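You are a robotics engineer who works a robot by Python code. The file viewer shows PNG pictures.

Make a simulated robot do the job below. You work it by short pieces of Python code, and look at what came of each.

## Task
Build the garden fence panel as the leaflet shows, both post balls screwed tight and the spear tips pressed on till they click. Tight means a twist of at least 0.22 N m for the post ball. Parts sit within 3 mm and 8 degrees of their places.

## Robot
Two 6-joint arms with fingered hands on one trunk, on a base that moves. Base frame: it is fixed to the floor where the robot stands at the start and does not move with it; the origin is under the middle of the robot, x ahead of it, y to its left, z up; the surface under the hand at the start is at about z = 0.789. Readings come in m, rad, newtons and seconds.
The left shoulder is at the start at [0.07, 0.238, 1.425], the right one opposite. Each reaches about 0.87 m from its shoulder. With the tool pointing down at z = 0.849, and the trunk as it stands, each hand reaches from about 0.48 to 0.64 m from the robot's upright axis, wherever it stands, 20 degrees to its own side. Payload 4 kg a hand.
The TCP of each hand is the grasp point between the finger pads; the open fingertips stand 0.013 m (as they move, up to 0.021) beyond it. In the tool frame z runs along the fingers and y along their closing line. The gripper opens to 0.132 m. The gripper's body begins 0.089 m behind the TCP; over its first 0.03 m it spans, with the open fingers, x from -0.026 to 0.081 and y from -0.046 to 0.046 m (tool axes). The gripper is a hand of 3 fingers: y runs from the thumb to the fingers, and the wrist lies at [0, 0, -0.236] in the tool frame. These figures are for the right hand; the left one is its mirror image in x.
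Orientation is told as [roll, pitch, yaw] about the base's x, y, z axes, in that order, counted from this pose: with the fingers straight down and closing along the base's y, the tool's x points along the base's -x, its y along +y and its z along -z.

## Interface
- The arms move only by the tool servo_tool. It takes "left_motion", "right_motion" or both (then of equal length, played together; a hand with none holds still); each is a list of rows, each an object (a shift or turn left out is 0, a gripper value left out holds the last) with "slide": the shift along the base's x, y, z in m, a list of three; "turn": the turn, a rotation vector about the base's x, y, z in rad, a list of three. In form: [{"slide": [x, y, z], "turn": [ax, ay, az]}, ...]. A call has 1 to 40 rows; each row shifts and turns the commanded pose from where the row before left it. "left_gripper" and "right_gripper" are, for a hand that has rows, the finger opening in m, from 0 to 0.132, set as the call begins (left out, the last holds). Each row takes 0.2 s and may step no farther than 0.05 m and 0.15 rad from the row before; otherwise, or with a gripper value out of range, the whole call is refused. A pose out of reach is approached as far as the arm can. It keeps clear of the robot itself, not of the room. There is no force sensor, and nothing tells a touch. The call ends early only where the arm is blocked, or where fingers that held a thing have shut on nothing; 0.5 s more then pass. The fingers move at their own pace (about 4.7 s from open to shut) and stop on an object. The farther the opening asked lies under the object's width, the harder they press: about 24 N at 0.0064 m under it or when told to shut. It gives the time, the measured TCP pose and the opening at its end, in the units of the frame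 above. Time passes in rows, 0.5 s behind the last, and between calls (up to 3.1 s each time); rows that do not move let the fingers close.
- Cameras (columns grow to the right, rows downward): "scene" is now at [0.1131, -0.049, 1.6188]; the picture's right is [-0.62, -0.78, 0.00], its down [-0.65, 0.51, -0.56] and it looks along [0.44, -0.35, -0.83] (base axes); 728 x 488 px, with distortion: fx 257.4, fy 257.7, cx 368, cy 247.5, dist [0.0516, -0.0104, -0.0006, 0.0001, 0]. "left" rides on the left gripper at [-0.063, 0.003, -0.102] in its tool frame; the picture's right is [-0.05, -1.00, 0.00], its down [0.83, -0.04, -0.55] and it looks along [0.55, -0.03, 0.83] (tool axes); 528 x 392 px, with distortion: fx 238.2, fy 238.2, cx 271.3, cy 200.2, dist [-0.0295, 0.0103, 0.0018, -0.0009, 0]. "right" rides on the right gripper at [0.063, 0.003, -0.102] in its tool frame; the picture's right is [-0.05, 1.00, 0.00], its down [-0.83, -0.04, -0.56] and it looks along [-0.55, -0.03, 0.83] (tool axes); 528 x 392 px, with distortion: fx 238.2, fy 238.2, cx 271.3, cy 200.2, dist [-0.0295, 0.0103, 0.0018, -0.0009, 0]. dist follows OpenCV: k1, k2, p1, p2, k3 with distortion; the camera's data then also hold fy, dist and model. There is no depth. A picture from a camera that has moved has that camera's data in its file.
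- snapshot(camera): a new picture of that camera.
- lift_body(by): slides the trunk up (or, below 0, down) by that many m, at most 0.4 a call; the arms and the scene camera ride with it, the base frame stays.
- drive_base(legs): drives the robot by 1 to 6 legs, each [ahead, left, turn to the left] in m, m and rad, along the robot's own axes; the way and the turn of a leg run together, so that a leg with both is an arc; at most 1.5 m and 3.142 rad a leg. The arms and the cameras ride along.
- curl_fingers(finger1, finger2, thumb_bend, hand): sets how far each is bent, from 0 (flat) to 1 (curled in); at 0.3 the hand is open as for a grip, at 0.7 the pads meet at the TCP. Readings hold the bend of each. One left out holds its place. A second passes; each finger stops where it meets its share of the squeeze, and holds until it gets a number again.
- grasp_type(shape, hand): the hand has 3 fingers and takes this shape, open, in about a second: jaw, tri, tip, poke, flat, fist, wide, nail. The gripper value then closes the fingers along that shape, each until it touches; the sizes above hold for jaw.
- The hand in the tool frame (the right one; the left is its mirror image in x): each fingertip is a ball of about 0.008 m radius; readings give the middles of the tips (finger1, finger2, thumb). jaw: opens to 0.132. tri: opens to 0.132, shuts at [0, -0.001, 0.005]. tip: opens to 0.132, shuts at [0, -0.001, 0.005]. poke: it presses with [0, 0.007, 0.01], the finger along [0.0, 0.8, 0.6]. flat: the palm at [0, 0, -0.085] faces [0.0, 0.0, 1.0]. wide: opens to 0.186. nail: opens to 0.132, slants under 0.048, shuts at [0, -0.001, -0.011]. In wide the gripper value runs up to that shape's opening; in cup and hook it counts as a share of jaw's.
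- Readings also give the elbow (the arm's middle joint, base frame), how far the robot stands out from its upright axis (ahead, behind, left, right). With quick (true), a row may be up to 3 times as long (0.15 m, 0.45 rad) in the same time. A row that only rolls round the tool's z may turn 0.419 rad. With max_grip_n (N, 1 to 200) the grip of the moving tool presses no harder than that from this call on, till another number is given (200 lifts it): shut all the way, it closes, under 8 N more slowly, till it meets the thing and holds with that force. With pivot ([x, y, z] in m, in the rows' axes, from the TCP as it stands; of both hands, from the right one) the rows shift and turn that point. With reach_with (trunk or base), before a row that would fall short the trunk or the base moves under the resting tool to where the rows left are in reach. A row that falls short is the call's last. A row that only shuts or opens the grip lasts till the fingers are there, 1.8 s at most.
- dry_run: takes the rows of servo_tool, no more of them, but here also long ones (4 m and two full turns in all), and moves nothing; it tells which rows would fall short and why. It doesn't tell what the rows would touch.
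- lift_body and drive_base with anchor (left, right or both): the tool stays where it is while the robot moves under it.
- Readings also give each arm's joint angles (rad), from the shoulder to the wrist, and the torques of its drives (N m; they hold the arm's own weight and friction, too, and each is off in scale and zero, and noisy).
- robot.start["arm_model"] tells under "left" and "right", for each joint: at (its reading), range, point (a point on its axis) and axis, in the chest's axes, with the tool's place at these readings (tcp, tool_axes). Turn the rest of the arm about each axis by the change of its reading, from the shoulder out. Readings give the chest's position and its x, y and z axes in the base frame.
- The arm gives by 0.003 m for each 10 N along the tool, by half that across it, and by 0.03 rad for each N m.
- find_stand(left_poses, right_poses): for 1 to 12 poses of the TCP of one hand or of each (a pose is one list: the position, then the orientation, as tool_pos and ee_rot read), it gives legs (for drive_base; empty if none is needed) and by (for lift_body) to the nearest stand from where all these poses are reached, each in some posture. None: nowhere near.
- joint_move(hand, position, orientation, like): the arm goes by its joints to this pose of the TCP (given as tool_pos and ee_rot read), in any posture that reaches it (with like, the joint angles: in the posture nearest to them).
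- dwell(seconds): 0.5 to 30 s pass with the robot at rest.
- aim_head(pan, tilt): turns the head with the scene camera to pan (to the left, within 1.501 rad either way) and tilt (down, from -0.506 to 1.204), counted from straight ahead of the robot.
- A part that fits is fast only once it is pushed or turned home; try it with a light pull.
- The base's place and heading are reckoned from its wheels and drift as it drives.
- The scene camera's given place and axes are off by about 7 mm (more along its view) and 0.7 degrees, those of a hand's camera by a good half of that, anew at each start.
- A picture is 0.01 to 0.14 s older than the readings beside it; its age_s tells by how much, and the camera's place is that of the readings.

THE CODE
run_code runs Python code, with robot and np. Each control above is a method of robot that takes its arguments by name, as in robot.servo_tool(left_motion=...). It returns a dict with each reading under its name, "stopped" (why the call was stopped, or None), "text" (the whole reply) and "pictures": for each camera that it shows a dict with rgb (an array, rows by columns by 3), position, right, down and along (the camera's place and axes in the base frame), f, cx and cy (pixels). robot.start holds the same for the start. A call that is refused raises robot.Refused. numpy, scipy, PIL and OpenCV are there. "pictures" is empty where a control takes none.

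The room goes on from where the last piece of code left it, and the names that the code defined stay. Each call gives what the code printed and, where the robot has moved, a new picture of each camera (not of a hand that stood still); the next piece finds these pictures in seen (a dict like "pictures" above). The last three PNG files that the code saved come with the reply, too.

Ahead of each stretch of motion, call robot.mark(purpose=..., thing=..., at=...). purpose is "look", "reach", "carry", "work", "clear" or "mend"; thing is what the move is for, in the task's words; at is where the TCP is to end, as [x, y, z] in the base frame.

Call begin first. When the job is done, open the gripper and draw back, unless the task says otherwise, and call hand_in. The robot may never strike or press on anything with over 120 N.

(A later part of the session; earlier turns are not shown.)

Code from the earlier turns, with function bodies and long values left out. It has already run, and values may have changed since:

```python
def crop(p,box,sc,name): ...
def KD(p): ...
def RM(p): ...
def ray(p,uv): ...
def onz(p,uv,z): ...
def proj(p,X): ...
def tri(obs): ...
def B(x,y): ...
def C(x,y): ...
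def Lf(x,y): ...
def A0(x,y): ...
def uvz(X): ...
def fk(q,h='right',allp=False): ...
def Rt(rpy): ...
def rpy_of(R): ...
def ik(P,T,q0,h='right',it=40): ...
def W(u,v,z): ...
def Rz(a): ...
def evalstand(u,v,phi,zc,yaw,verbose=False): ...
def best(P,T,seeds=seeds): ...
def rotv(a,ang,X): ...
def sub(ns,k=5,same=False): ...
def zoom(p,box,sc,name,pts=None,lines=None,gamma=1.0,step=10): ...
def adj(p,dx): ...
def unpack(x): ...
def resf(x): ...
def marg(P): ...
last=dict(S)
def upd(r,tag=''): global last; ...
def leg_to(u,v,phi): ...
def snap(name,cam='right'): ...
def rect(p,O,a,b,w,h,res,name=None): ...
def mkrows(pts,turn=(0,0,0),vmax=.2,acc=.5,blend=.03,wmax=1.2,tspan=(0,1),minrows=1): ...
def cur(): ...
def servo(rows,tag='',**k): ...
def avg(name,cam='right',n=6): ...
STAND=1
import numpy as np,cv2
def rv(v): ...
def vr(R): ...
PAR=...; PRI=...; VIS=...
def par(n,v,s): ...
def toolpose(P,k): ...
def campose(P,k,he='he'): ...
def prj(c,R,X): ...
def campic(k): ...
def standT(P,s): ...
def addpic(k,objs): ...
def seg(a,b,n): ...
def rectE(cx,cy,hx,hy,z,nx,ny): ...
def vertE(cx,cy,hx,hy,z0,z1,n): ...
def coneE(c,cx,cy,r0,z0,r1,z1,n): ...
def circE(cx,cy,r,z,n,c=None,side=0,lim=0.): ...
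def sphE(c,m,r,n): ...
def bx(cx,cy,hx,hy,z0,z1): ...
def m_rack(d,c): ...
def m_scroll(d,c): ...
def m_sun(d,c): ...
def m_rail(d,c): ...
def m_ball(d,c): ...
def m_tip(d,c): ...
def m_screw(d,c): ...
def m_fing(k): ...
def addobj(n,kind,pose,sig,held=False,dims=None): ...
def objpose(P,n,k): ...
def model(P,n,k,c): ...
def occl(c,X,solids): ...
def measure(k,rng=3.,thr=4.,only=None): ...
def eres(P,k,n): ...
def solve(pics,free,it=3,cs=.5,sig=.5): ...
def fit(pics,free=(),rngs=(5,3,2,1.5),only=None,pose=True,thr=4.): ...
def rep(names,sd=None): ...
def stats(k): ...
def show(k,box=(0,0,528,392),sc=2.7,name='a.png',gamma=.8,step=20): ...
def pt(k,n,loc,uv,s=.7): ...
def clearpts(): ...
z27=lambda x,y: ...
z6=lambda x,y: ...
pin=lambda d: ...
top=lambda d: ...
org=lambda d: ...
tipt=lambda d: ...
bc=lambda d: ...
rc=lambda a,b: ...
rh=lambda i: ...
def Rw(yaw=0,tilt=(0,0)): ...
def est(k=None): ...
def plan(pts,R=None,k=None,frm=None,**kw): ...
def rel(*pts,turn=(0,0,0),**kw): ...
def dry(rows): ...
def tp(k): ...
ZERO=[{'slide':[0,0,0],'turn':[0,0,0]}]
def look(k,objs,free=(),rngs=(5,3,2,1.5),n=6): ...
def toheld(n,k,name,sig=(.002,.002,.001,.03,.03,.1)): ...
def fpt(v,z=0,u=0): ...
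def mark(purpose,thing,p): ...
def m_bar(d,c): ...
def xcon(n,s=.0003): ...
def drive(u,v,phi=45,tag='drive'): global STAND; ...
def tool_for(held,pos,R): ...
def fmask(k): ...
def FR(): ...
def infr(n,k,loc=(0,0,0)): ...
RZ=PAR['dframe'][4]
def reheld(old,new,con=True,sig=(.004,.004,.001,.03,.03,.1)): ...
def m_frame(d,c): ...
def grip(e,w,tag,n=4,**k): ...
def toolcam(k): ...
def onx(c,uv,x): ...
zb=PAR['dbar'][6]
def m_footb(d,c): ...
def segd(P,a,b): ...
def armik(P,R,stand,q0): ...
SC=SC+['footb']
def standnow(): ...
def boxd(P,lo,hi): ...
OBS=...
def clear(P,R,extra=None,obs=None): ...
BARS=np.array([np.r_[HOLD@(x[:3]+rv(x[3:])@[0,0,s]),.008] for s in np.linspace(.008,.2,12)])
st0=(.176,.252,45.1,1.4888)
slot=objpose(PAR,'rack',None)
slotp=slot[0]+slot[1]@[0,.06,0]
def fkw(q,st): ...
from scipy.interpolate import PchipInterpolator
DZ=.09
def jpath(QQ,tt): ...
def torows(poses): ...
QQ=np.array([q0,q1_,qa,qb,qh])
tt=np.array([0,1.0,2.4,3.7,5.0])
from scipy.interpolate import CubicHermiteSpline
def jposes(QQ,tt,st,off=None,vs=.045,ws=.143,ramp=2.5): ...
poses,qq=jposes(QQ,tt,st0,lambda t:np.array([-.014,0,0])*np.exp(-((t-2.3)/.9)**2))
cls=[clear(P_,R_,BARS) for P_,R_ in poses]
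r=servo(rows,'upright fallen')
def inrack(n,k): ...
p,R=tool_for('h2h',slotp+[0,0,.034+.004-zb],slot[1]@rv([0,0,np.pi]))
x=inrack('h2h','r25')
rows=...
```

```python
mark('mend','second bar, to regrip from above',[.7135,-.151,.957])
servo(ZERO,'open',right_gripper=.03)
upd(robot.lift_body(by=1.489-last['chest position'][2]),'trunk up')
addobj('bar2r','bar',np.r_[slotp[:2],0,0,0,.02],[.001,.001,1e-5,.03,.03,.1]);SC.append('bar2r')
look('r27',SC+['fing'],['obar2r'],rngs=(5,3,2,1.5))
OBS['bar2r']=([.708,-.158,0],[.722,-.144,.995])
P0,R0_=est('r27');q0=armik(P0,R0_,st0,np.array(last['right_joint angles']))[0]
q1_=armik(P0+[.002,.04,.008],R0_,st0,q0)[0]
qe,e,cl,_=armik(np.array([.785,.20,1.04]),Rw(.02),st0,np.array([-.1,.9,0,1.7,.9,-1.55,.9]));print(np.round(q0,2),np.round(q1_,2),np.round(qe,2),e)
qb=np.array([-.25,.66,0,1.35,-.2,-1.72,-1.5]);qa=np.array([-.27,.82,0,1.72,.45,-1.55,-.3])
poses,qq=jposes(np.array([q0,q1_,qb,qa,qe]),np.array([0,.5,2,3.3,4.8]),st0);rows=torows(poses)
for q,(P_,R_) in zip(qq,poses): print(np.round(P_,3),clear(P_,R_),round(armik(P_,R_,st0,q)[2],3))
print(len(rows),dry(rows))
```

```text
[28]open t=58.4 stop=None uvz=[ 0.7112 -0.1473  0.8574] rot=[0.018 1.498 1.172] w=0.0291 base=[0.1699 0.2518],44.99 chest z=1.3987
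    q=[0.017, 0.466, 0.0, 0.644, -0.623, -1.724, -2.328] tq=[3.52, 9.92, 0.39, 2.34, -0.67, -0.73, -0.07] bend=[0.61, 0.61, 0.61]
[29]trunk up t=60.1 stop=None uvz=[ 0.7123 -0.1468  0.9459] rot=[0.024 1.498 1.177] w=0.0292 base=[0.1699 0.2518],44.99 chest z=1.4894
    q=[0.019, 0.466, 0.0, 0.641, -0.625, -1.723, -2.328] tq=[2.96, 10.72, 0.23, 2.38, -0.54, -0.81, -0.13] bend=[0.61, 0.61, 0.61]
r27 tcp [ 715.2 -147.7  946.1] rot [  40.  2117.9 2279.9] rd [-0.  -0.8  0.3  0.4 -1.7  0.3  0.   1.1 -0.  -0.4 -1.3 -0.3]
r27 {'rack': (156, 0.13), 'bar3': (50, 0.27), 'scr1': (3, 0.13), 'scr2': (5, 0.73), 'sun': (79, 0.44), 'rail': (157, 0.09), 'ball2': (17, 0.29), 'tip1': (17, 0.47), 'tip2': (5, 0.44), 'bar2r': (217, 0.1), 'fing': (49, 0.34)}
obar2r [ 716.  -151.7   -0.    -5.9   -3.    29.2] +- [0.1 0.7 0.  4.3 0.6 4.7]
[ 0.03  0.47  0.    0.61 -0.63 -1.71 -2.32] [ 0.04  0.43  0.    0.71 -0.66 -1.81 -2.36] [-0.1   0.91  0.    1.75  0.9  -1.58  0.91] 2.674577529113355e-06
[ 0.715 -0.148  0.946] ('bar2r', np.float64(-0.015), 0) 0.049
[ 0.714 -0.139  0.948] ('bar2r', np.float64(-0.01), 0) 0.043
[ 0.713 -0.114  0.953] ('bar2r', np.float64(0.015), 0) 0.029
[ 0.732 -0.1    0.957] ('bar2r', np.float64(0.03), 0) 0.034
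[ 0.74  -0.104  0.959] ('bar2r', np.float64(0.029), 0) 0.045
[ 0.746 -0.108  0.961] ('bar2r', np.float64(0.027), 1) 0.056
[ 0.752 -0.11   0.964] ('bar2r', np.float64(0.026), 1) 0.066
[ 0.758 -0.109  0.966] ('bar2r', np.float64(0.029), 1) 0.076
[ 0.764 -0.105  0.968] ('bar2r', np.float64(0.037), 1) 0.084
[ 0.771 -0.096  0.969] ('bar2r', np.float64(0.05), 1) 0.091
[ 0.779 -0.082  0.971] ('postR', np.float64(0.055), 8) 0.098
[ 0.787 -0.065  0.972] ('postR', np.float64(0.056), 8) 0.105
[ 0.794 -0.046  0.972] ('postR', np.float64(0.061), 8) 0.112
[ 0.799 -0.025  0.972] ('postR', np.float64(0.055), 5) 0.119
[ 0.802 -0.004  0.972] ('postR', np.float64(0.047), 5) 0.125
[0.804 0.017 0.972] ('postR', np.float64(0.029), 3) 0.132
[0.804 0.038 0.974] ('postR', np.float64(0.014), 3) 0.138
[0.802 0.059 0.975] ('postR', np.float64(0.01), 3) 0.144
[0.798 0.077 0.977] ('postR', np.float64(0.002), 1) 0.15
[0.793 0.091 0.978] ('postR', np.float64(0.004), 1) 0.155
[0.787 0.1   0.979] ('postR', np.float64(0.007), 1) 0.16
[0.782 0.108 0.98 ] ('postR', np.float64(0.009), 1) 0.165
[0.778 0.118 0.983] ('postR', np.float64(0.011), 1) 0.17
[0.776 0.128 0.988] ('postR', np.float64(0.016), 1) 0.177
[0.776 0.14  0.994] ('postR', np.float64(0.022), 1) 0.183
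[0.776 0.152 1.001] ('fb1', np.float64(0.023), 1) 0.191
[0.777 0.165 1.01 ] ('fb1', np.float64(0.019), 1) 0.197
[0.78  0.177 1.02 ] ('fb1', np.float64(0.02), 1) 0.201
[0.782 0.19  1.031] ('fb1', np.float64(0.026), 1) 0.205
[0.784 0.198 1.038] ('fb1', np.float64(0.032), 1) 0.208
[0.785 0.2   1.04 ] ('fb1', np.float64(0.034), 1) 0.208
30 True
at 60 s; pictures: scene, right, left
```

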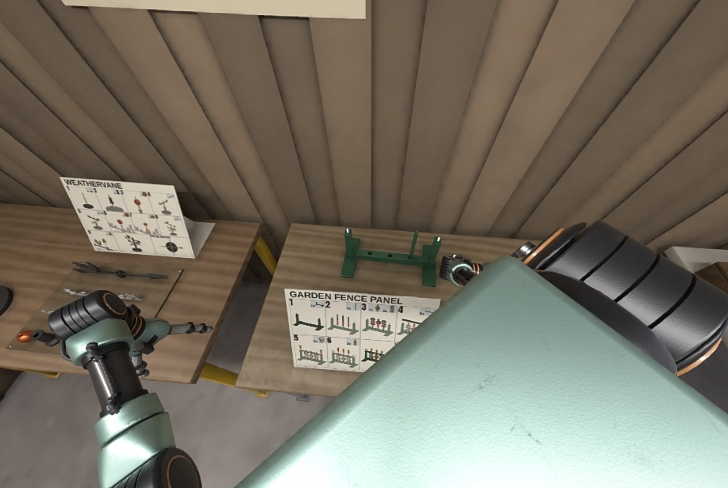

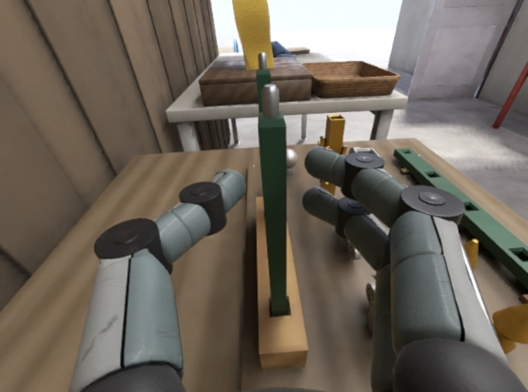

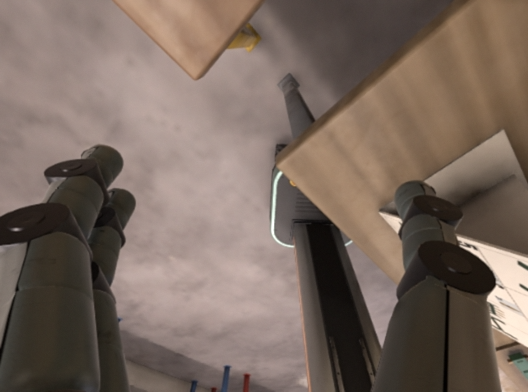

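```python
def resample(at,T,vs=.045,ws=.143,ramp=2.5):
    ts=np.linspace(0,T,400);ps=[at(t) for t in ts]
    c=np.r_[0,np.cumsum([max(np.linalg.norm(b[0]-a[0])/vs,np.linalg.norm(vr(b[1]@a[1].T))/ws) for a,b in zip(ps[:-1],ps[1:])])]
    for n in range(1,80):
        i=np.arange(n)+.5;w=np.minimum(1,np.minimum(i,n-i)/ramp)
        if w.sum()>=c[-1]:break
    return [at(t) for t in np.interp(np.r_[0,np.cumsum(w)]/w.sum()*c[-1],c,ts)]
Re=Rw(.02);zt=R0_[:,2];ax=np.cross([0,0,-1.],zt);tilt=np.arcsin(np.linalg.norm(ax));ax/=np.linalg.norm(ax)
roll=vr((rv(-ax*tilt)@R0_)@Re.T)[2];roll=roll+2*np.pi if roll<0 else roll;print(tilt,roll)
fP=PchipInterpolator([0,.1,.4,.7,1],np.array([P0,P0+[.002,.035,.018],[.735,-.05,1.015],[.757,.07,1.035],[.78,.20,1.04]]))
def at_(t):
    s=np.clip((t-.06)/.94,0,1);return fP(t),rv(ax*tilt*(1-s))@rv([0,0,roll*(1-np.clip((t-.1)/.9,0,1))])@Re
poses=resample(at_,1);rows=torows(poses);q=q0
for P_,R_ in poses:
    q,e,cl,_=armik(P_,R_,st0,q);print(np.round(P_,3),clear(P_,R_),round(cl,3),np.round(q,2),round(e,3))
print(len(rows),dry(rows))
```

```text
1.497108163160237 3.08130689821299
[ 0.715 -0.148  0.946] ('bar2r', np.float64(-0.015), 0) 0.049 [ 0.03  0.47  0.    0.61 -0.63 -1.71 -2.32] 0.0
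[ 0.715 -0.14   0.95 ] ('bar2r', np.float64(-0.011), 0) 0.046 [ 0.02  0.46  0.    0.66 -0.63 -1.74 -2.34] 0.0
[ 0.717 -0.119  0.961] ('bar2r', np.float64(0.01), 0) 0.042 [-0.04  0.46  0.    0.84 -0.6  -1.83 -2.39] 0.0
[ 0.718 -0.105  0.969] ('bar2r', np.float64(0.024), 0) 0.047 [-0.11  0.49  0.    1.02 -0.51 -1.89 -2.34] 0.0
[ 0.72  -0.097  0.976] ('bar2r', np.float64(0.032), 0) 0.055 [-0.15  0.52  0.    1.14 -0.44 -1.92 -2.23] 0.0
[ 0.722 -0.09   0.983] ('bar2r', np.float64(0.039), 0) 0.064 [-0.19  0.55  0.    1.23 -0.36 -1.95 -2.11] 0.0
[ 0.724 -0.084  0.99 ] ('bar2r', np.float64(0.046), 0) 0.076 [-0.22  0.59  0.    1.32 -0.28 -1.97 -1.98] 0.0
[ 0.726 -0.077  0.997] ('bar2r', np.float64(0.052), 0) 0.088 [-0.24  0.63  0.    1.4  -0.19 -1.99 -1.85] 0.0
[ 0.729 -0.07   1.003] ('bar2r', np.float64(0.06), 0) 0.102 [-0.27  0.68  0.    1.46 -0.1  -2.   -1.7 ] 0.0
[ 0.731 -0.063  1.009] ('bar2r', np.float64(0.068), 0) 0.115 [-0.29  0.72  0.    1.52 -0.   -2.01 -1.55] 0.0
[ 0.734 -0.054  1.013] ('bar2r', np.float64(0.078), 0) 0.128 [-0.3   0.76  0.    1.57  0.09 -2.   -1.39] 0.0
[ 0.736 -0.044  1.017] ('bar2r', np.float64(0.089), 0) 0.14 [-0.31  0.8   0.    1.61  0.18 -1.99 -1.23] 0.0
[ 0.739 -0.032  1.02 ] ('bar2r', np.float64(0.101), 0) 0.151 [-0.32  0.83  0.    1.65  0.26 -1.98 -1.07] 0.0
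[ 0.742 -0.018  1.023] ('postR', np.float64(0.1), 3) 0.161 [-0.32  0.86  0.    1.68  0.34 -1.97 -0.92] 0.0
[ 0.744 -0.003  1.026] ('postR', np.float64(0.088), 3) 0.17 [-0.31  0.88  0.    1.71  0.41 -1.95 -0.77] 0.0
[0.747 0.012 1.029] ('postR', np.float64(0.078), 3) 0.179 [-0.3   0.9   0.    1.73  0.47 -1.94 -0.62] 0.0
[0.75  0.028 1.031] ('postR', np.float64(0.071), 3) 0.187 [-0.29  0.92  0.    1.75  0.52 -1.92 -0.48] 0.0
[0.753 0.045 1.033] ('postR', np.float64(0.067), 3) 0.194 [-0.27  0.93  0.    1.77  0.57 -1.9  -0.33] 0.0
[0.755 0.061 1.034] ('postR', np.float64(0.06), 1) 0.2 [-0.25  0.94  0.    1.78  0.62 -1.87 -0.2 ] 0.0
[0.758 0.076 1.035] ('postR', np.float64(0.056), 1) 0.206 [-0.24  0.95  0.    1.78  0.67 -1.84 -0.06] 0.0
[0.761 0.091 1.036] ('postR', np.float64(0.054), 1) 0.211 [-0.23  0.95  0.    1.79  0.71 -1.81  0.08] 0.0
[0.764 0.107 1.037] ('postR', np.float64(0.054), 1) 0.215 [-0.21  0.96  0.    1.79  0.75 -1.78  0.21] 0.0
[0.766 0.123 1.038] ('postR', np.float64(0.054), 1) 0.218 [-0.2   0.96  0.    1.8   0.79 -1.74  0.34] 0.0
[0.769 0.138 1.039] ('fb1', np.float64(0.052), 1) 0.218 [-0.18  0.96  0.    1.79  0.82 -1.71  0.47] 0.0
[0.772 0.154 1.039] ('fb1', np.float64(0.045), 1) 0.217 [-0.17  0.95  0.    1.79  0.85 -1.67  0.59] 0.0
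[0.775 0.171 1.04 ] ('fb1', np.float64(0.04), 1) 0.216 [-0.15  0.94  0.    1.79  0.87 -1.64  0.71] 0.0
[0.778 0.187 1.04 ] ('fb1', np.float64(0.037), 1) 0.213 [-0.13  0.93  0.    1.78  0.89 -1.61  0.83] 0.0
[0.779 0.197 1.04 ] ('fb1', np.float64(0.036), 1) 0.21 [-0.12  0.92  0.    1.77  0.91 -1.58  0.9 ] 0.0
[0.78 0.2  1.04] ('fb1', np.float64(0.035), 1) 0.21 [-0.12  0.92  0.    1.77  0.91 -1.58  0.92] 0.0
28 True
at 60 s; pictures: scene
```

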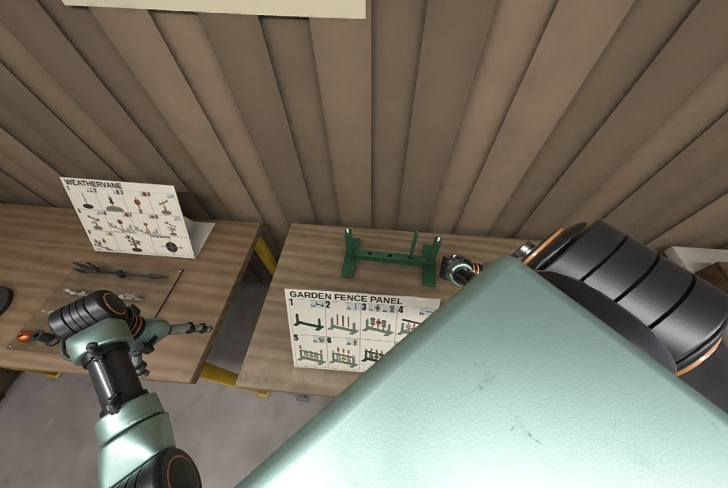

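```python
fP=PchipInterpolator([0,.1,.4,.7,1],np.array([P0,P0+[.002,.035,.014],[.745,-.05,.997],[.762,.07,1.028],[.78,.20,1.04]]))
poses=resample(at_,1);rows=torows(poses);q=q0;qs_=[]
for P_,R_ in poses: q,e,cl,_=armik(P_,R_,st0,q);qs_.append(q)
print(np.min(qs_,0),min(clear(*a)[1] for a in poses[3:]))
assert np.min(qs_,0)[5]>-1.97 and dry(rows)
servo(rows,'hand down again')
drive(.105,-.095)
look('r28',SC+['fing'],['obar2r'],rngs=(8,6,4,3,2,1.5));rep(['S%d'%STAND])
```

```text
[-0.2654  0.4606  0.      0.6123 -0.6283 -1.9485 -2.3864] 0.024
[30]hand down again t=66.2 stop=None uvz=[0.7765 0.1997 1.0401] rot=[ 0.    -0.002 -1.927] w=0.0292 base=[0.1699 0.2518],44.99 chest z=1.4894
    q=[-0.119, 0.918, 0.0, 1.785, 0.906, -1.583, 0.934] tq=[5.61, 12.03, 0.29, 3.77, 0.01, -0.04, -0.14] bend=[0.61, 0.61, 0.61]
[31]drive t=69.0 stop=None uvz=[ 0.6999 -0.1512  1.0397] rot=[ 0.002 -0.002 -1.922] w=0.0292 base=[ 0.0937 -0.0996],45.05 chest z=1.4876
    q=[-0.124, 0.922, 0.0, 1.787, 0.909, -1.58, 0.934] tq=[5.8, 11.36, 0.42, 3.48, -0.18, -0.06, -0.12] bend=[0.61, 0.61, 0.61]
r28 tcp [ 702.2 -150.  1039.2] rot [-0.4 -1.4 22.5] rd [ 0.5 -0.3 -0.6  0.9  0.4  0.1 -0.7  0.5 -1.4  0.7 -0.1 -0.1]
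r28 {'rack': (180, 0.12), 'bar3': (161, 0.26), 'scr1': (104, 0.13), 'scr2': (5, 0.18), 'sun': (72, 0.24), 'rail': (239, 0.12), 'ball1': (19, 0.2), 'ball2': (25, 0.54), 'tip1': (48, 0.17), 'tip2': (46, 0.13), 'tip3': (43, 0.11), 'sw1': (7, 0.34), 'sw2': (10, 0.16), 'bar2r': (123, 0.38), 'fing': (53, 0.76)}
obar2r [ 715.4 -150.3    0.     4.4   -0.2   69.3] +- [ 0.2  0.9  0.   4.5  1.4 12.8]
S6 [ 1.9  1.5 -1.7] +-
at 69 s; pictures: scene, right, left
```

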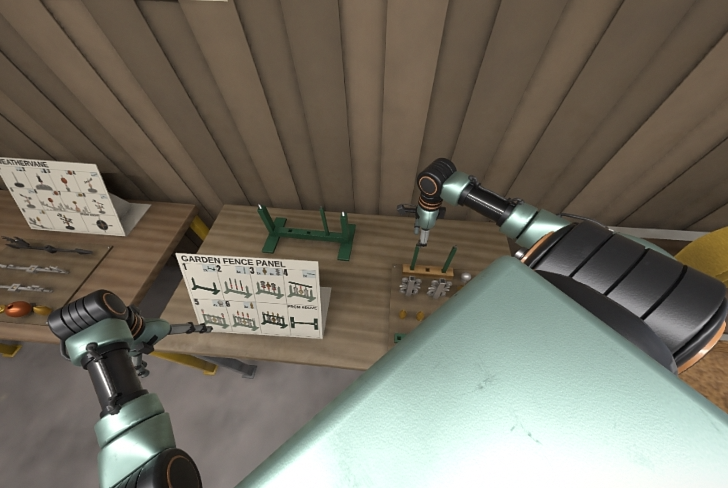

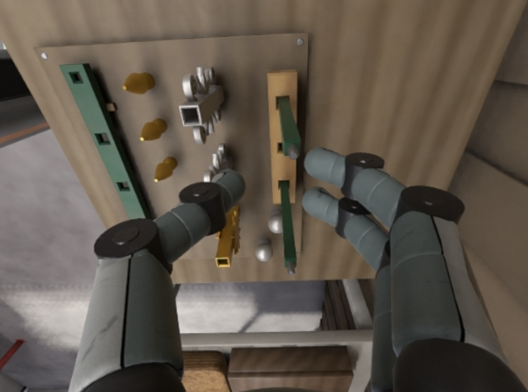

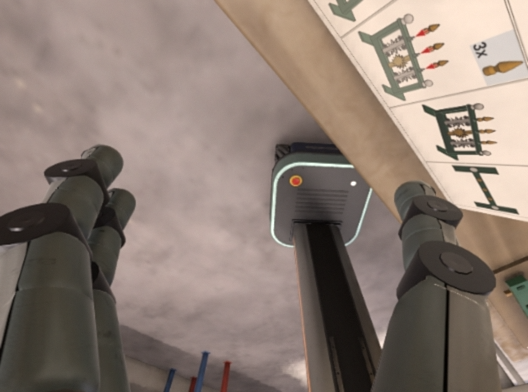

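```python
def barat(n,z):
    p,R=objpose(PAR,n,None);return p+R[:,2]*(z-p[2])
def pickbar(n,k0,k1,k2,h):
    g=barat(n,.957)+[-.003,0,0]
    rows=plan([g+[0,0,.055],g],Rw(.025),k0,vmax=.12,blend=.012);assert dry(rows);servo(rows,'down '+n)
    look(k1,SC+['fing'],['o'+n],rngs=(3,2,1.5));e=est(k1)[0]-(barat(n,.957)+[-.003,0,0]);print(e*1000)
    assert np.abs(e[:2]).max()<.004
    grip([0,e[1] if abs(e[1])>.0007 else 0,0],0.0,'grip '+n,n=5,max_grip_n=14)
    SC.remove(n);avg(k2);addpic(k2,SC);fit([k2],rngs=(3,2,1.5));toheld(n,k2,h,(.001,.001,.0005,.03,.03,.1));xcon(h,.0005);VIS[k2].append(h)
    PAR['o'+h][4]=(.007-PAR['o'+h][0])/.163
    sd=fit([k2],['o'+h]);tp(k2);rep(['o'+h],sd);stats(k2);show(k2,(200,70,360,260),6)
pickbar('bar2r','r28','r29','r30','h2j')
```

```text
[32]down bar2r t=70.5 stop=None uvz=[ 0.7107 -0.1506  0.9579] rot=[ 0.    -0.002 -1.922] w=0.0292 base=[ 0.0938 -0.0995],45.16 chest z=1.4884
    q=[-0.065, 0.709, 0.0, 1.546, 0.709, -1.487, 0.747] tq=[5.48, 11.34, 0.12, 4.14, -0.1, 0.02, -0.09] bend=[0.61, 0.61, 0.61]
r29 tcp [ 712.4 -150.   957.6] rot [-0.8 -0.2 22.3] rd [ 0.3 -0.4 -0.4  0.6 -0.1 -0.2 -0.4  0.6 -0.   1.3 -0.1  0.2]
r29 {'rack': (141, 0.1), 'bar3': (178, 0.16), 'scr1': (126, 0.19), 'scr2': (39, 0.21), 'sun': (103, 0.32), 'rail': (212, 0.12), 'ball1': (16, 0.34), 'ball2': (27, 0.75), 'tip1': (64, 0.17), 'tip2': (53, 0.14), 'tip3': (55, 0.16), 'sw2': (10, 0.25), 'bar2r': (141, 0.11), 'fing': (52, 0.67)}
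obar2r [ 715.6 -151.6   -0.    -1.6    0.   -18.7] +- [0.2 0.7 0.  3.5 0.9 9.5]
[-0.2127  1.3601  0.5552]
[33]grip bar2r t=72.7 stop=None uvz=[ 0.7107 -0.1526  0.9579] rot=[ 0.002 -0.002 -1.922] w=0.0046 base=[ 0.0938 -0.0995],45.16 chest z=1.4884
    q=[-0.068, 0.712, 0.0, 1.548, 0.709, -1.484, 0.749] tq=[6.22, 11.63, 0.48, 5.21, -0.04, -0.04, -0.03] bend=[0.71, 0.66, 0.71]
[[0.0116, 0.0068, 0.0033], [-0.0123, 0.0142, 0.0055], [-0.0002, -0.0073, 0.0024]]
oh2j [   3.1   -0.3 -167.6   -0.2    1.6  -41.1] +- 
r30 tcp [ 712.2 -151.2  957.2] rot [-1.4 -1.6 22.5] rd [ 0.1 -0.2 -0.8  0.3  0.2  0.1 -0.1  0.3  0.1 -0.2  0.7 -0.1]
oh2j [   2.4    0.5 -166.9    4.3   20.3  -90.3] +- [ 0.1  0.8  0.4  4.4  1.  11.2]
r30 {'rack': (109, 0.09), 'bar3': (197, 0.12), 'scr1': (129, 0.2), 'scr2': (6, 0.46), 'sun': (50, 0.28), 'rail': (291, 0.11), 'ball1': (16, 0.2), 'ball2': (26, 0.6), 'tip1': (62, 0.17), 'tip2': (54, 0.17), 'tip3': (64, 0.17), 'sw2': (10, 0.26), 'h2j': (106, 0.18)}
at 73 s; pictures: scene, right, a.png
```

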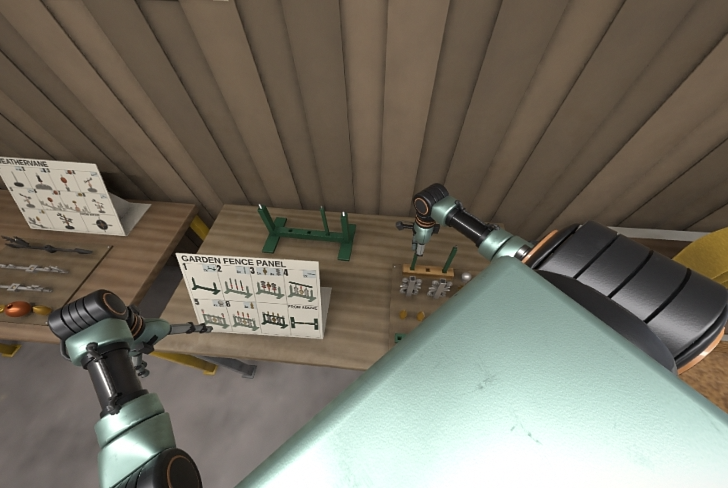

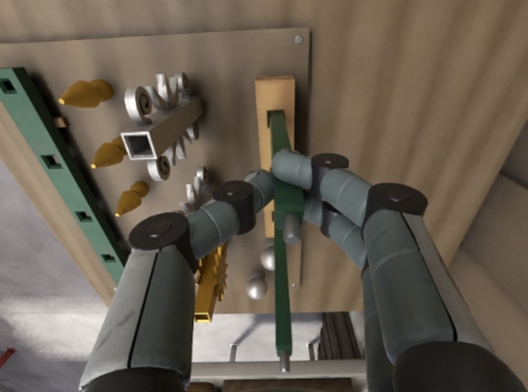

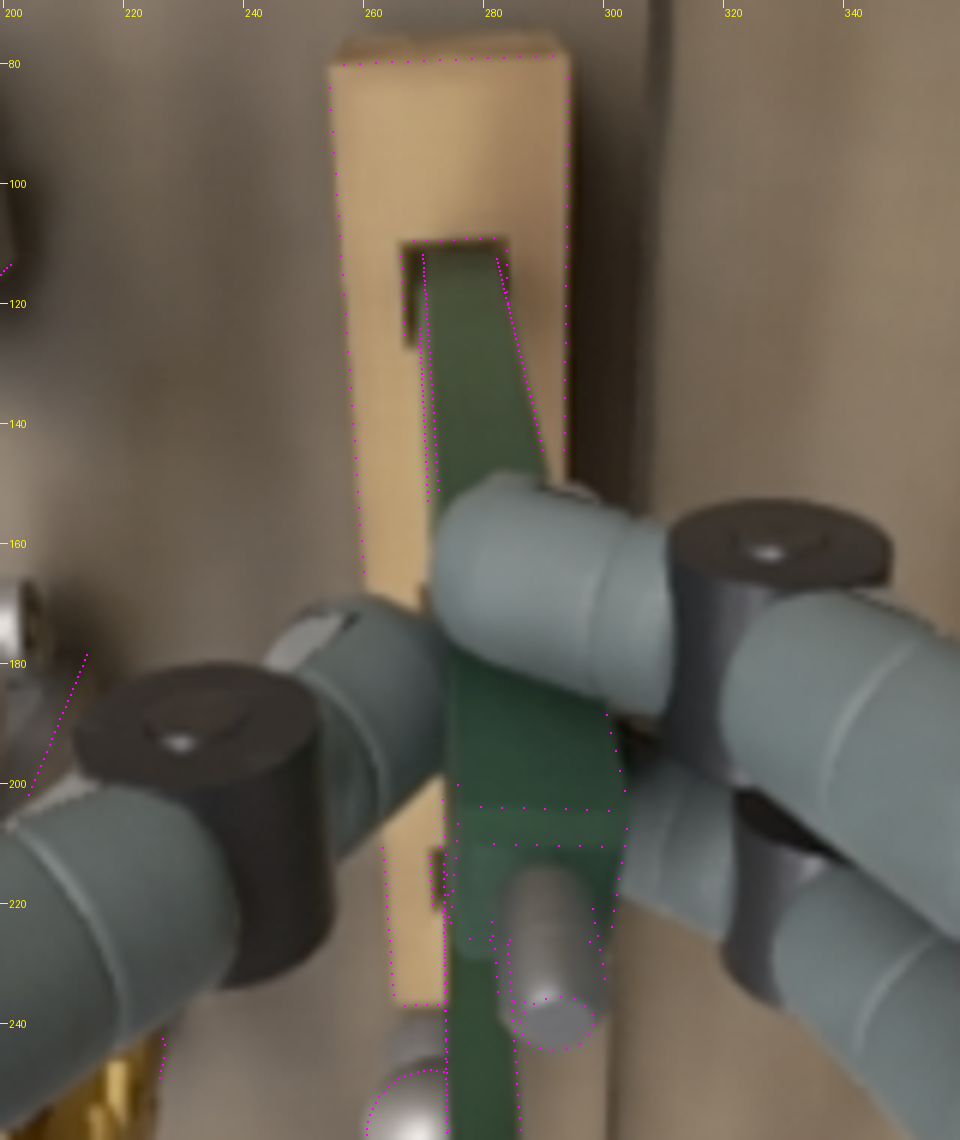

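```python
grip([0,.0007,0],0.0,'squeeze',n=3,max_grip_n=30)
reheld('h2j','h2k',sig=(.002,.002,.0005,.03,.03,.1));look('r31',SC+['h2k'],['oh2k']);show('r31',(200,70,360,260),6)
```

```text
[34]squeeze t=74.0 stop=None uvz=[ 0.7109 -0.1526  0.9585] rot=[ 0.    -0.004 -1.922] w=0.0009 base=[ 0.0938 -0.0995],45.16 chest z=1.4884
    q=[-0.07, 0.714, 0.0, 1.55, 0.712, -1.485, 0.749] tq=[6.83, 10.52, 0.22, 4.74, -0.12, 0.02, -0.1] bend=[0.72, 0.72, 0.73]
[[0.0118, 0.0044, 0.003], [-0.0113, 0.0063, 0.0017], [0.0, -0.0012, 0.0011]]
r31 tcp [ 711.6 -151.4  957.6] rot [-1.6  0.  22.2] rd [-0.3 -0.3 -1.2  1.4  0.1 -0.   0.4  0.4  0.  -0.2  0.9  0. ]
r31 {'rack': (106, 0.08), 'bar3': (203, 0.14), 'scr1': (127, 0.2), 'scr2': (8, 0.52), 'sun': (47, 0.21), 'rail': (299, 0.11), 'ball1': (15, 0.19), 'ball2': (28, 0.58), 'tip1': (61, 0.14), 'tip2': (55, 0.11), 'tip3': (65, 0.14), 'sw2': (10, 0.31), 'h2k': (64, 0.5)}
oh2k [   5.8    0.9 -166.6    5.6    2.5  -94.3] +- [ 0.2  1.1  0.4  6.4  1.4 15.9]
at 74 s; pictures: scene, right, a.png
```

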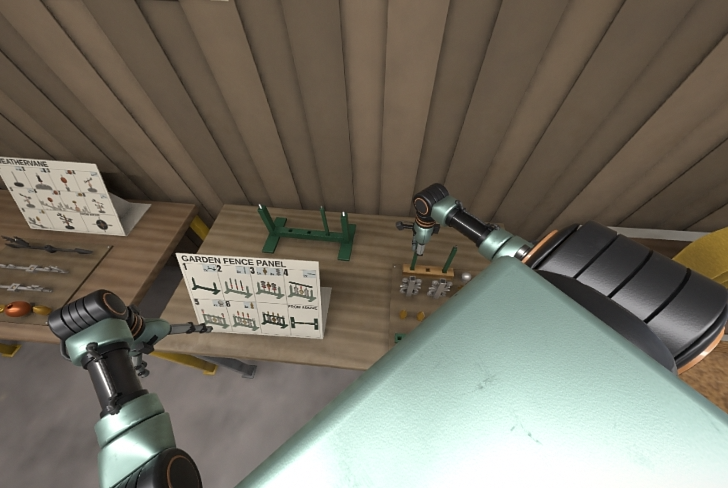

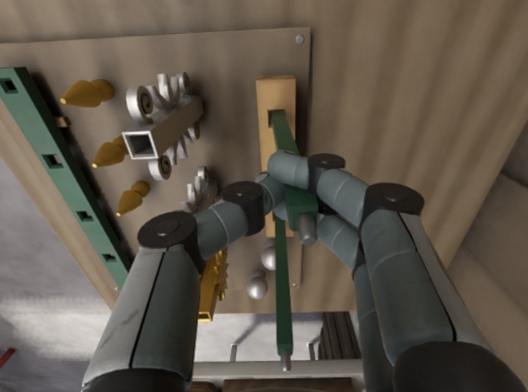

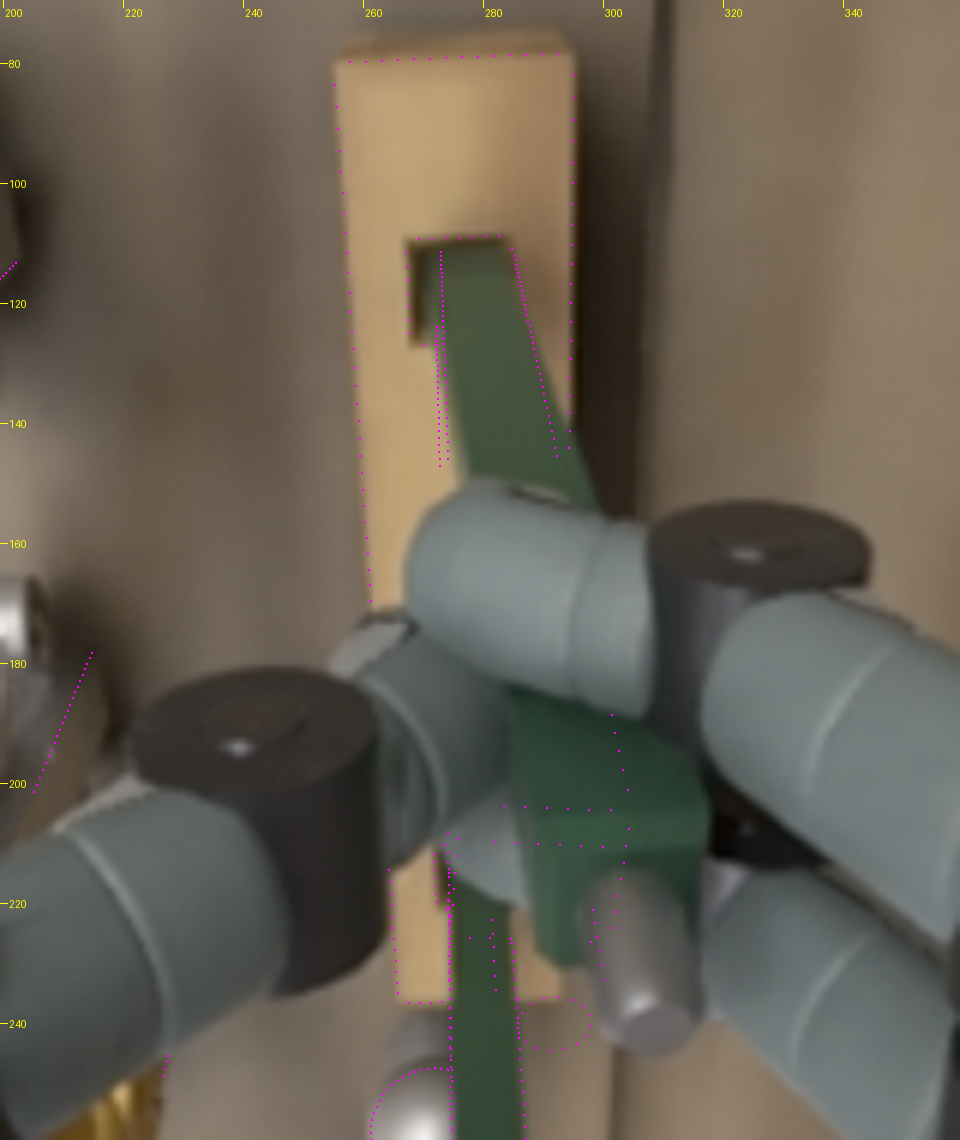

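```python
addobj('h2k','bar',[.003,0,-.1673,0,.052,0],[.002,.002,.0005,.03,.03,.1],True);sd=fit(['r31'],['oh2k'],rngs=(4,3,2,1.5));rep(['oh2k'],sd)
lean_=PAR['oh2k'][4]*.163;print(lean_)
mark('carry','second bar to the middle hole of the frame',fpt(0,.17))
rows=rel([-lean_*.8,.0005,.01],[-lean_*.8,.0005,.05],[.025,.04,.066],turn=(0,0,-.024),vmax=.1,blend=.012,tspan=(.5,1))
assert dry(rows);r=servo(rows,'lift bar2');print(r['right_fingertips'])
addobj('h2l','bar',[.009,0,-.1673,0,.015,0],[.005,.004,.0005,.03,.03,.1],True);xcon('h2l')
look('r32',SC+['h2l'],['oh2l']);show('r32',(200,70,360,260),6)
```

```text
oh2k [   2.5    2.9 -166.3   20.1   49.7   16.3] +- [ 0.3  1.1  0.3  6.5  1.5 13.4]
0.008102858534429611
[35]lift bar2 t=75.9 stop=None uvz=[ 0.737  -0.1133  1.0241] rot=[-0.004 -0.003 -1.94 ] w=0.0 base=[ 0.0938 -0.0995],45.16 chest z=1.4884
    q=[0.103, 0.7, 0.0, 1.585, 0.702, -1.686, 0.791] tq=[8.11, 10.11, 0.12, 4.81, -0.2, -0.12, -0.08] bend=[0.72, 0.72, 0.72]
[[0.0118, 0.0044, 0.003], [-0.0117, 0.0053, 0.0031], [-0.0001, -0.0013, 0.001]]
r32 tcp [ 736.2 -111.  1023.1] rot [-0.9  2.9  3.6] rd [-0.8 -0.  -1.2  1.2 -0.6 -0.1  1.1  0.   0.4  0.1 -0.1  0.2]
r32 {'rack': (108, 0.15), 'bar3': (170, 0.22), 'scr1': (110, 0.19), 'scr2': (6, 0.31), 'sun': (37, 0.21), 'rail': (238, 0.11), 'ball1': (16, 0.49), 'ball2': (16, 0.81), 'tip1': (53, 0.11), 'tip2': (40, 0.13), 'tip3': (38, 0.09), 'sw1': (8, 0.4), 'sw2': (10, 0.12), 'h2l': (117, 0.23)}
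oh2l [   9.4    7.8 -166.9   46.7    9.9   58.1] +- [ 0.2  1.   0.3  6.2  0.9 10.3]
at 76 s; pictures: scene, right, a.png
```

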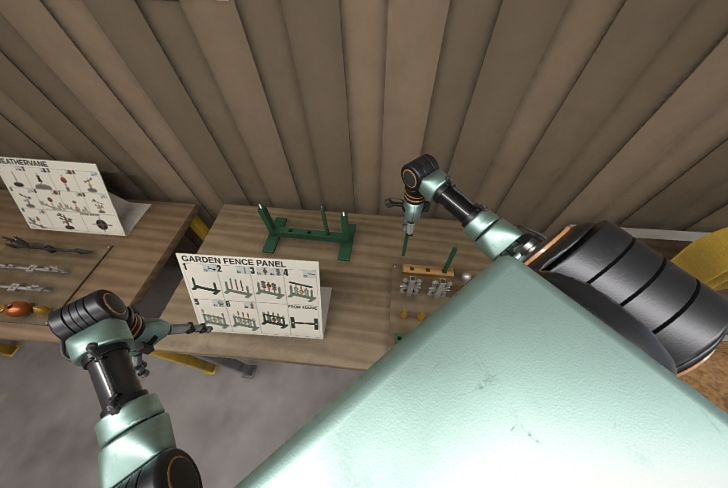

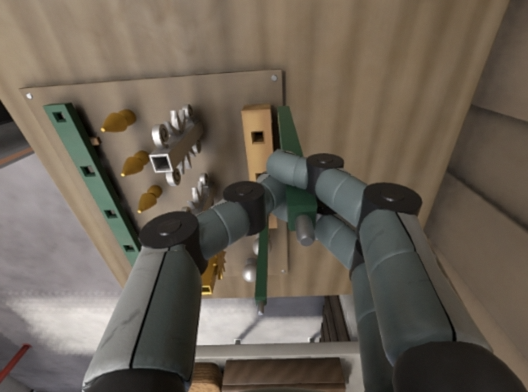

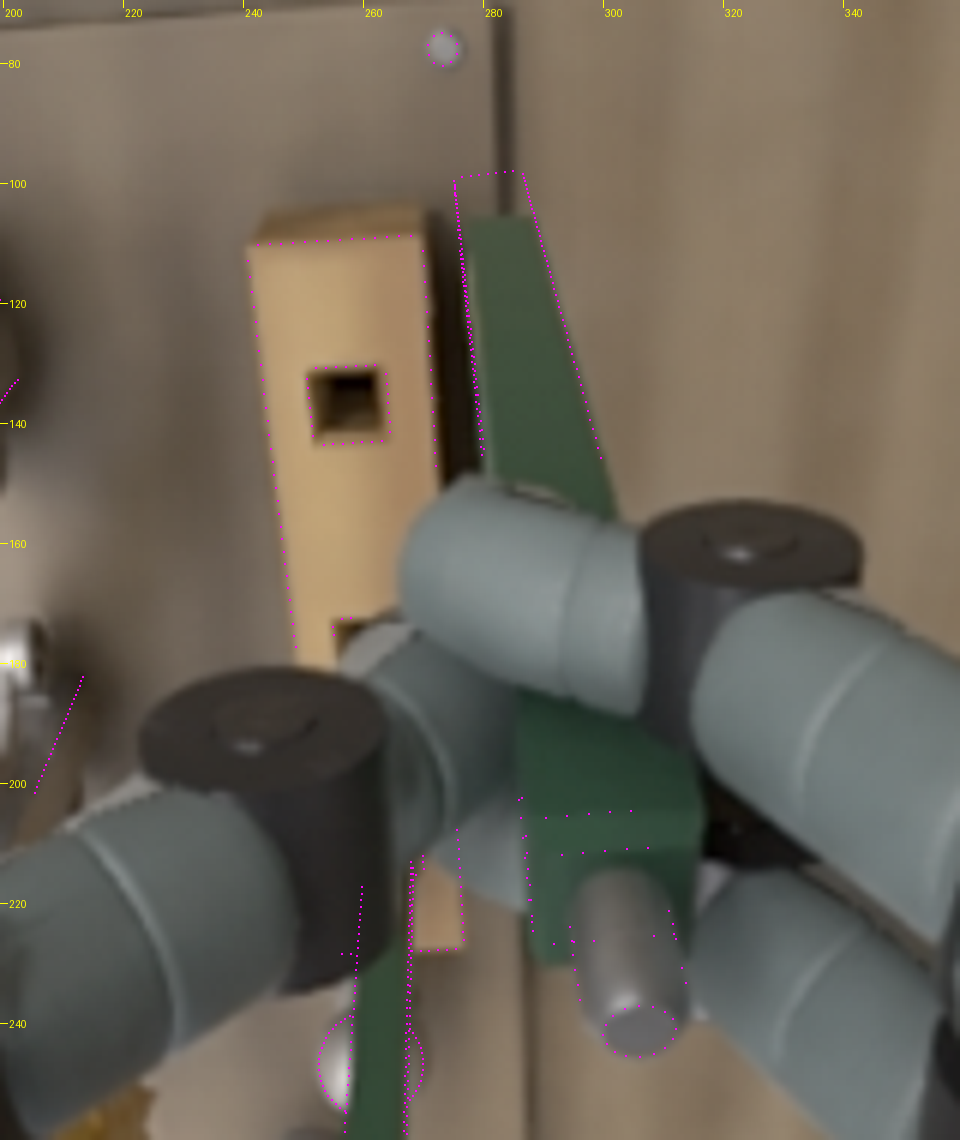

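```python
addobj('h2l','bar',[.010,.002,-.1670,.012,.01,0],[.002,.001,.0005,.03,.03,.1],True);sd=fit(['r32'],['oh2l'],rngs=(2,1.5,1.2));rep(['oh2l'],sd);stats('r32')
drive(.10,.275)
reheld('h2l','h2m',sig=(.004,.002,.0005,.03,.03,.1));avg('r33');addpic('r33',SC+['h2m']);fit(['r33'],rngs=(6,4,3,2));sd=fit(['r33'],['oh2m'],rngs=(2.5,2,1.5,1.2));tp('r33');stats('r33');rep(['oh2m'],sd);show('r33',(200,0,420,280),4.4)
```

```text
oh2l [  10.     4.1 -166.4   25.3    7.7   27.5] +- [ 0.1  0.7  0.3  4.3  0.8 11.6]
r32 {'rack': (104, 0.15), 'bar3': (164, 0.21), 'scr1': (110, 0.19), 'scr2': (6, 0.31), 'sun': (37, 0.22), 'rail': (235, 0.12), 'ball1': (14, 0.39), 'ball2': (10, 0.51), 'tip1': (53, 0.11), 'tip2': (39, 0.13), 'tip3': (38, 0.09), 'sw1': (6, 0.27), 'sw2': (10, 0.13), 'h2l': (115, 0.22)}
[36]drive t=78.8 stop=None uvz=[0.7284 0.2638 1.0236] rot=[-0.003 -0.003 -1.94 ] w=0.0 base=[0.0888 0.2731],45.05 chest z=1.4888
    q=[0.103, 0.702, 0.0, 1.587, 0.702, -1.686, 0.791] tq=[7.62, 11.56, 0.52, 4.81, -0.02, 0.07, -0.05] bend=[0.72, 0.72, 0.72]
r33 tcp [ 729.5  267.  1024. ] rot [-3.1  3.5  8.1] rd [ 0.5 -0.5  0.5 -0.   0.3 -0.1 -0.7  0.7  0.8 -0.1  0.   0. ]
r33 {'frame': (147, 0.09), 'rack': (86, 0.18), 'bar3': (106, 0.06), 'scr1': (66, 0.23), 'scr2': (72, 0.31), 'sun': (31, 0.24), 'ball1': (18, 0.28), 'ball2': (18, 0.52), 'tip3': (14, 0.26), 'sw2': (4, 0.72), 'fb1': (42, 0.04), 'footb': (7, 0.12), 'h2m': (126, 0.17)}
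oh2m [  11.3    1.  -165.7    6.6    0.8   47.5] +- [0.1 0.2 0.3 1.6 0.6 9.7]
at 79 s; pictures: scene, right, left, a.png
```

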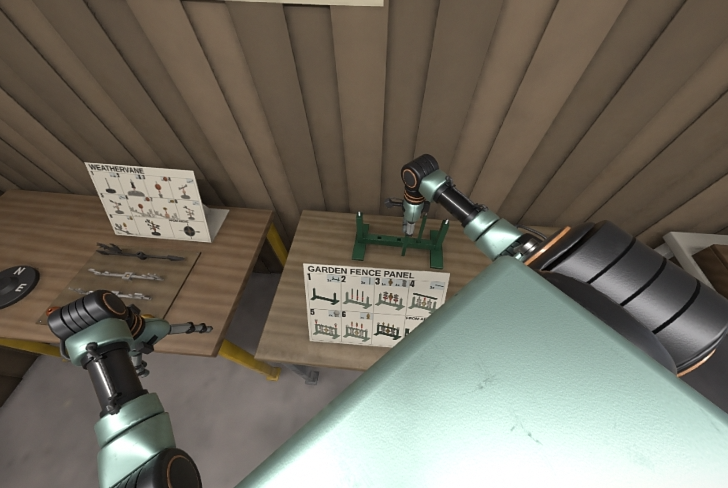

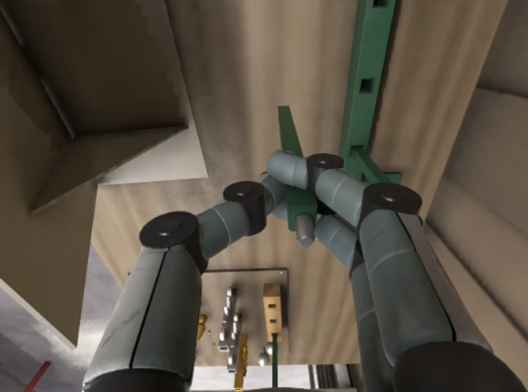

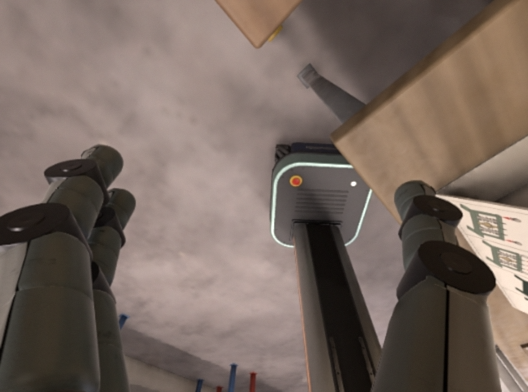

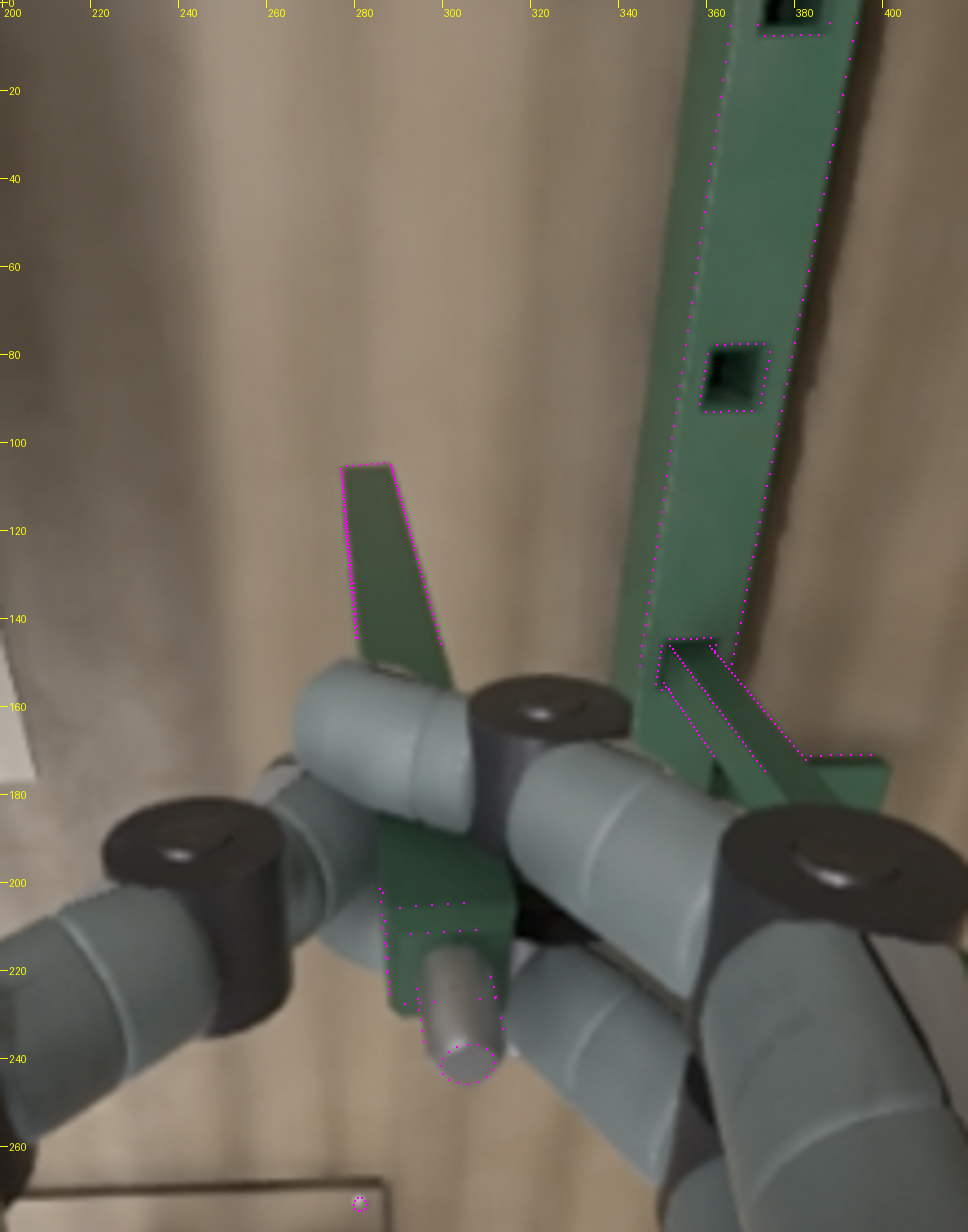

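```python
def lookheld(k,old,new,first=(4,3,2),sig=(.004,.002,.0005,.03,.03,.1),con=True):
    reheld(old,new,con,sig);avg(k);addpic(k,SC+[new]);fit([k],rngs=first,only=SC);sd=fit([k],['o'+new],rngs=(2.5,2,1.5,1.2));tp(k);stats(k);rep(['o'+new],sd)
def placebar(v,h,k0,k1,k2):
    PAR['o'+h][5]*=.6
    p,R=tool_for(h,fpt(v,RZ+.002),FR())
    rows=plan([p+[0,0,.022],p],R,k0,vmax=.12);assert dry(rows);servo(rows,'hover')
    lookheld(k1,h,h+'a');x,a=infr(h+'a',k1);show(k1,(200,0,380,300),4)
    dx=np.array([-x[0],v-x[1]]);assert np.abs(dx).max()<.004 and np.abs(a[:2]).max()<.025
    rows=rel([*dx,-.003],[*dx,.0045-x[2]],vmax=.04,blend=.002);assert dry(rows);servo(rows,'insert')
    lookheld(k2,h+'a',h+'b',sig=(.004,.002,.01,.03,.03,.1));infr(h+'b',k2);show(k2,(200,0,380,300),4,'b.png')
placebar(0,'h2m','r33','r34','r35')
```

```text
[37]hover t=80.6 stop=None uvz=[0.8254 0.2796 0.9934] rot=[ 0.003 -0.005 -1.981] w=0.0 base=[0.0888 0.2731],45.05 chest z=1.4896
    q=[0.489, 0.562, 0.0, 0.991, 0.483, -1.552, 0.525] tq=[11.7, 10.08, 0.4, 5.92, -0.13, 0.07, -0.03] bend=[0.72, 0.72, 0.72]
r34 tcp [825.4 283.5 993.9] rot [ -4.1  -5.1 -33.2] rd [-0.3 -0.3  0.6  0.5 -1.2 -0.1  0.4  0.4  1.8  0.  -0.7  0.1]
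r34 {'frame': (231, 0.23), 'rack': (88, 0.08), 'bar3': (78, 0.25), 'scr2': (60, 0.21), 'sun': (17, 0.23), 'ball1': (18, 0.83), 'ball2': (10, 0.51), 'sw1': (2, 0.18), 'sw2': (2, 0.21), 'fb1': (87, 0.34), 'h2ma': (116, 0.19)}
oh2ma [  12.3    1.2 -165.6    6.7   -4.7   55.6] +- [ 0.1  0.2  0.3  1.6  0.7 10.1]
h2ma r34 in frame mm [-0.1 -1.5 38.8] rot [ 2.3 -9.8 25.8]
[38]insert t=82.0 stop=None uvz=[0.8254 0.2819 0.9597] rot=[ 0.003 -0.005 -1.981] w=0.0 base=[0.0888 0.2731],45.05 chest z=1.49
    q=[0.525, 0.522, 0.0, 0.846, 0.442, -1.443, 0.483] tq=[12.3, 8.96, 0.44, 6.02, -0.06, 0.03, -0.06] bend=[0.72, 0.72, 0.72]
r35 tcp [826.1 285.7 959.7] rot [ -4.5  -4.5 -33.5] rd [-0.  -0.7 -0.   0.3 -0.9  0.1  0.   1.   0.4  0.6 -1.2 -0.1]
r35 {'frame': (226, 0.28), 'rack': (91, 0.09), 'bar3': (46, 0.3), 'scr2': (47, 0.13), 'sun': (17, 0.19), 'rail': (2, 0.05), 'ball1': (14, 0.77), 'ball2': (7, 0.54), 'sw1': (3, 0.25), 'sw2': (3, 0.52), 'fb1': (125, 0.33), 'h2mb': (89, 0.22)}
oh2mb [  13.2    0.1 -165.2   -1.2   -9.3   47.1] +- [ 0.2  1.2  0.5  7.8  1.1 10.9]
h2mb r35 in frame mm [ 1.4 -0.5  4.9] rot [ -6.  -13.7  17. ]
at 82 s; pictures: scene, right, a.png, b.png
```

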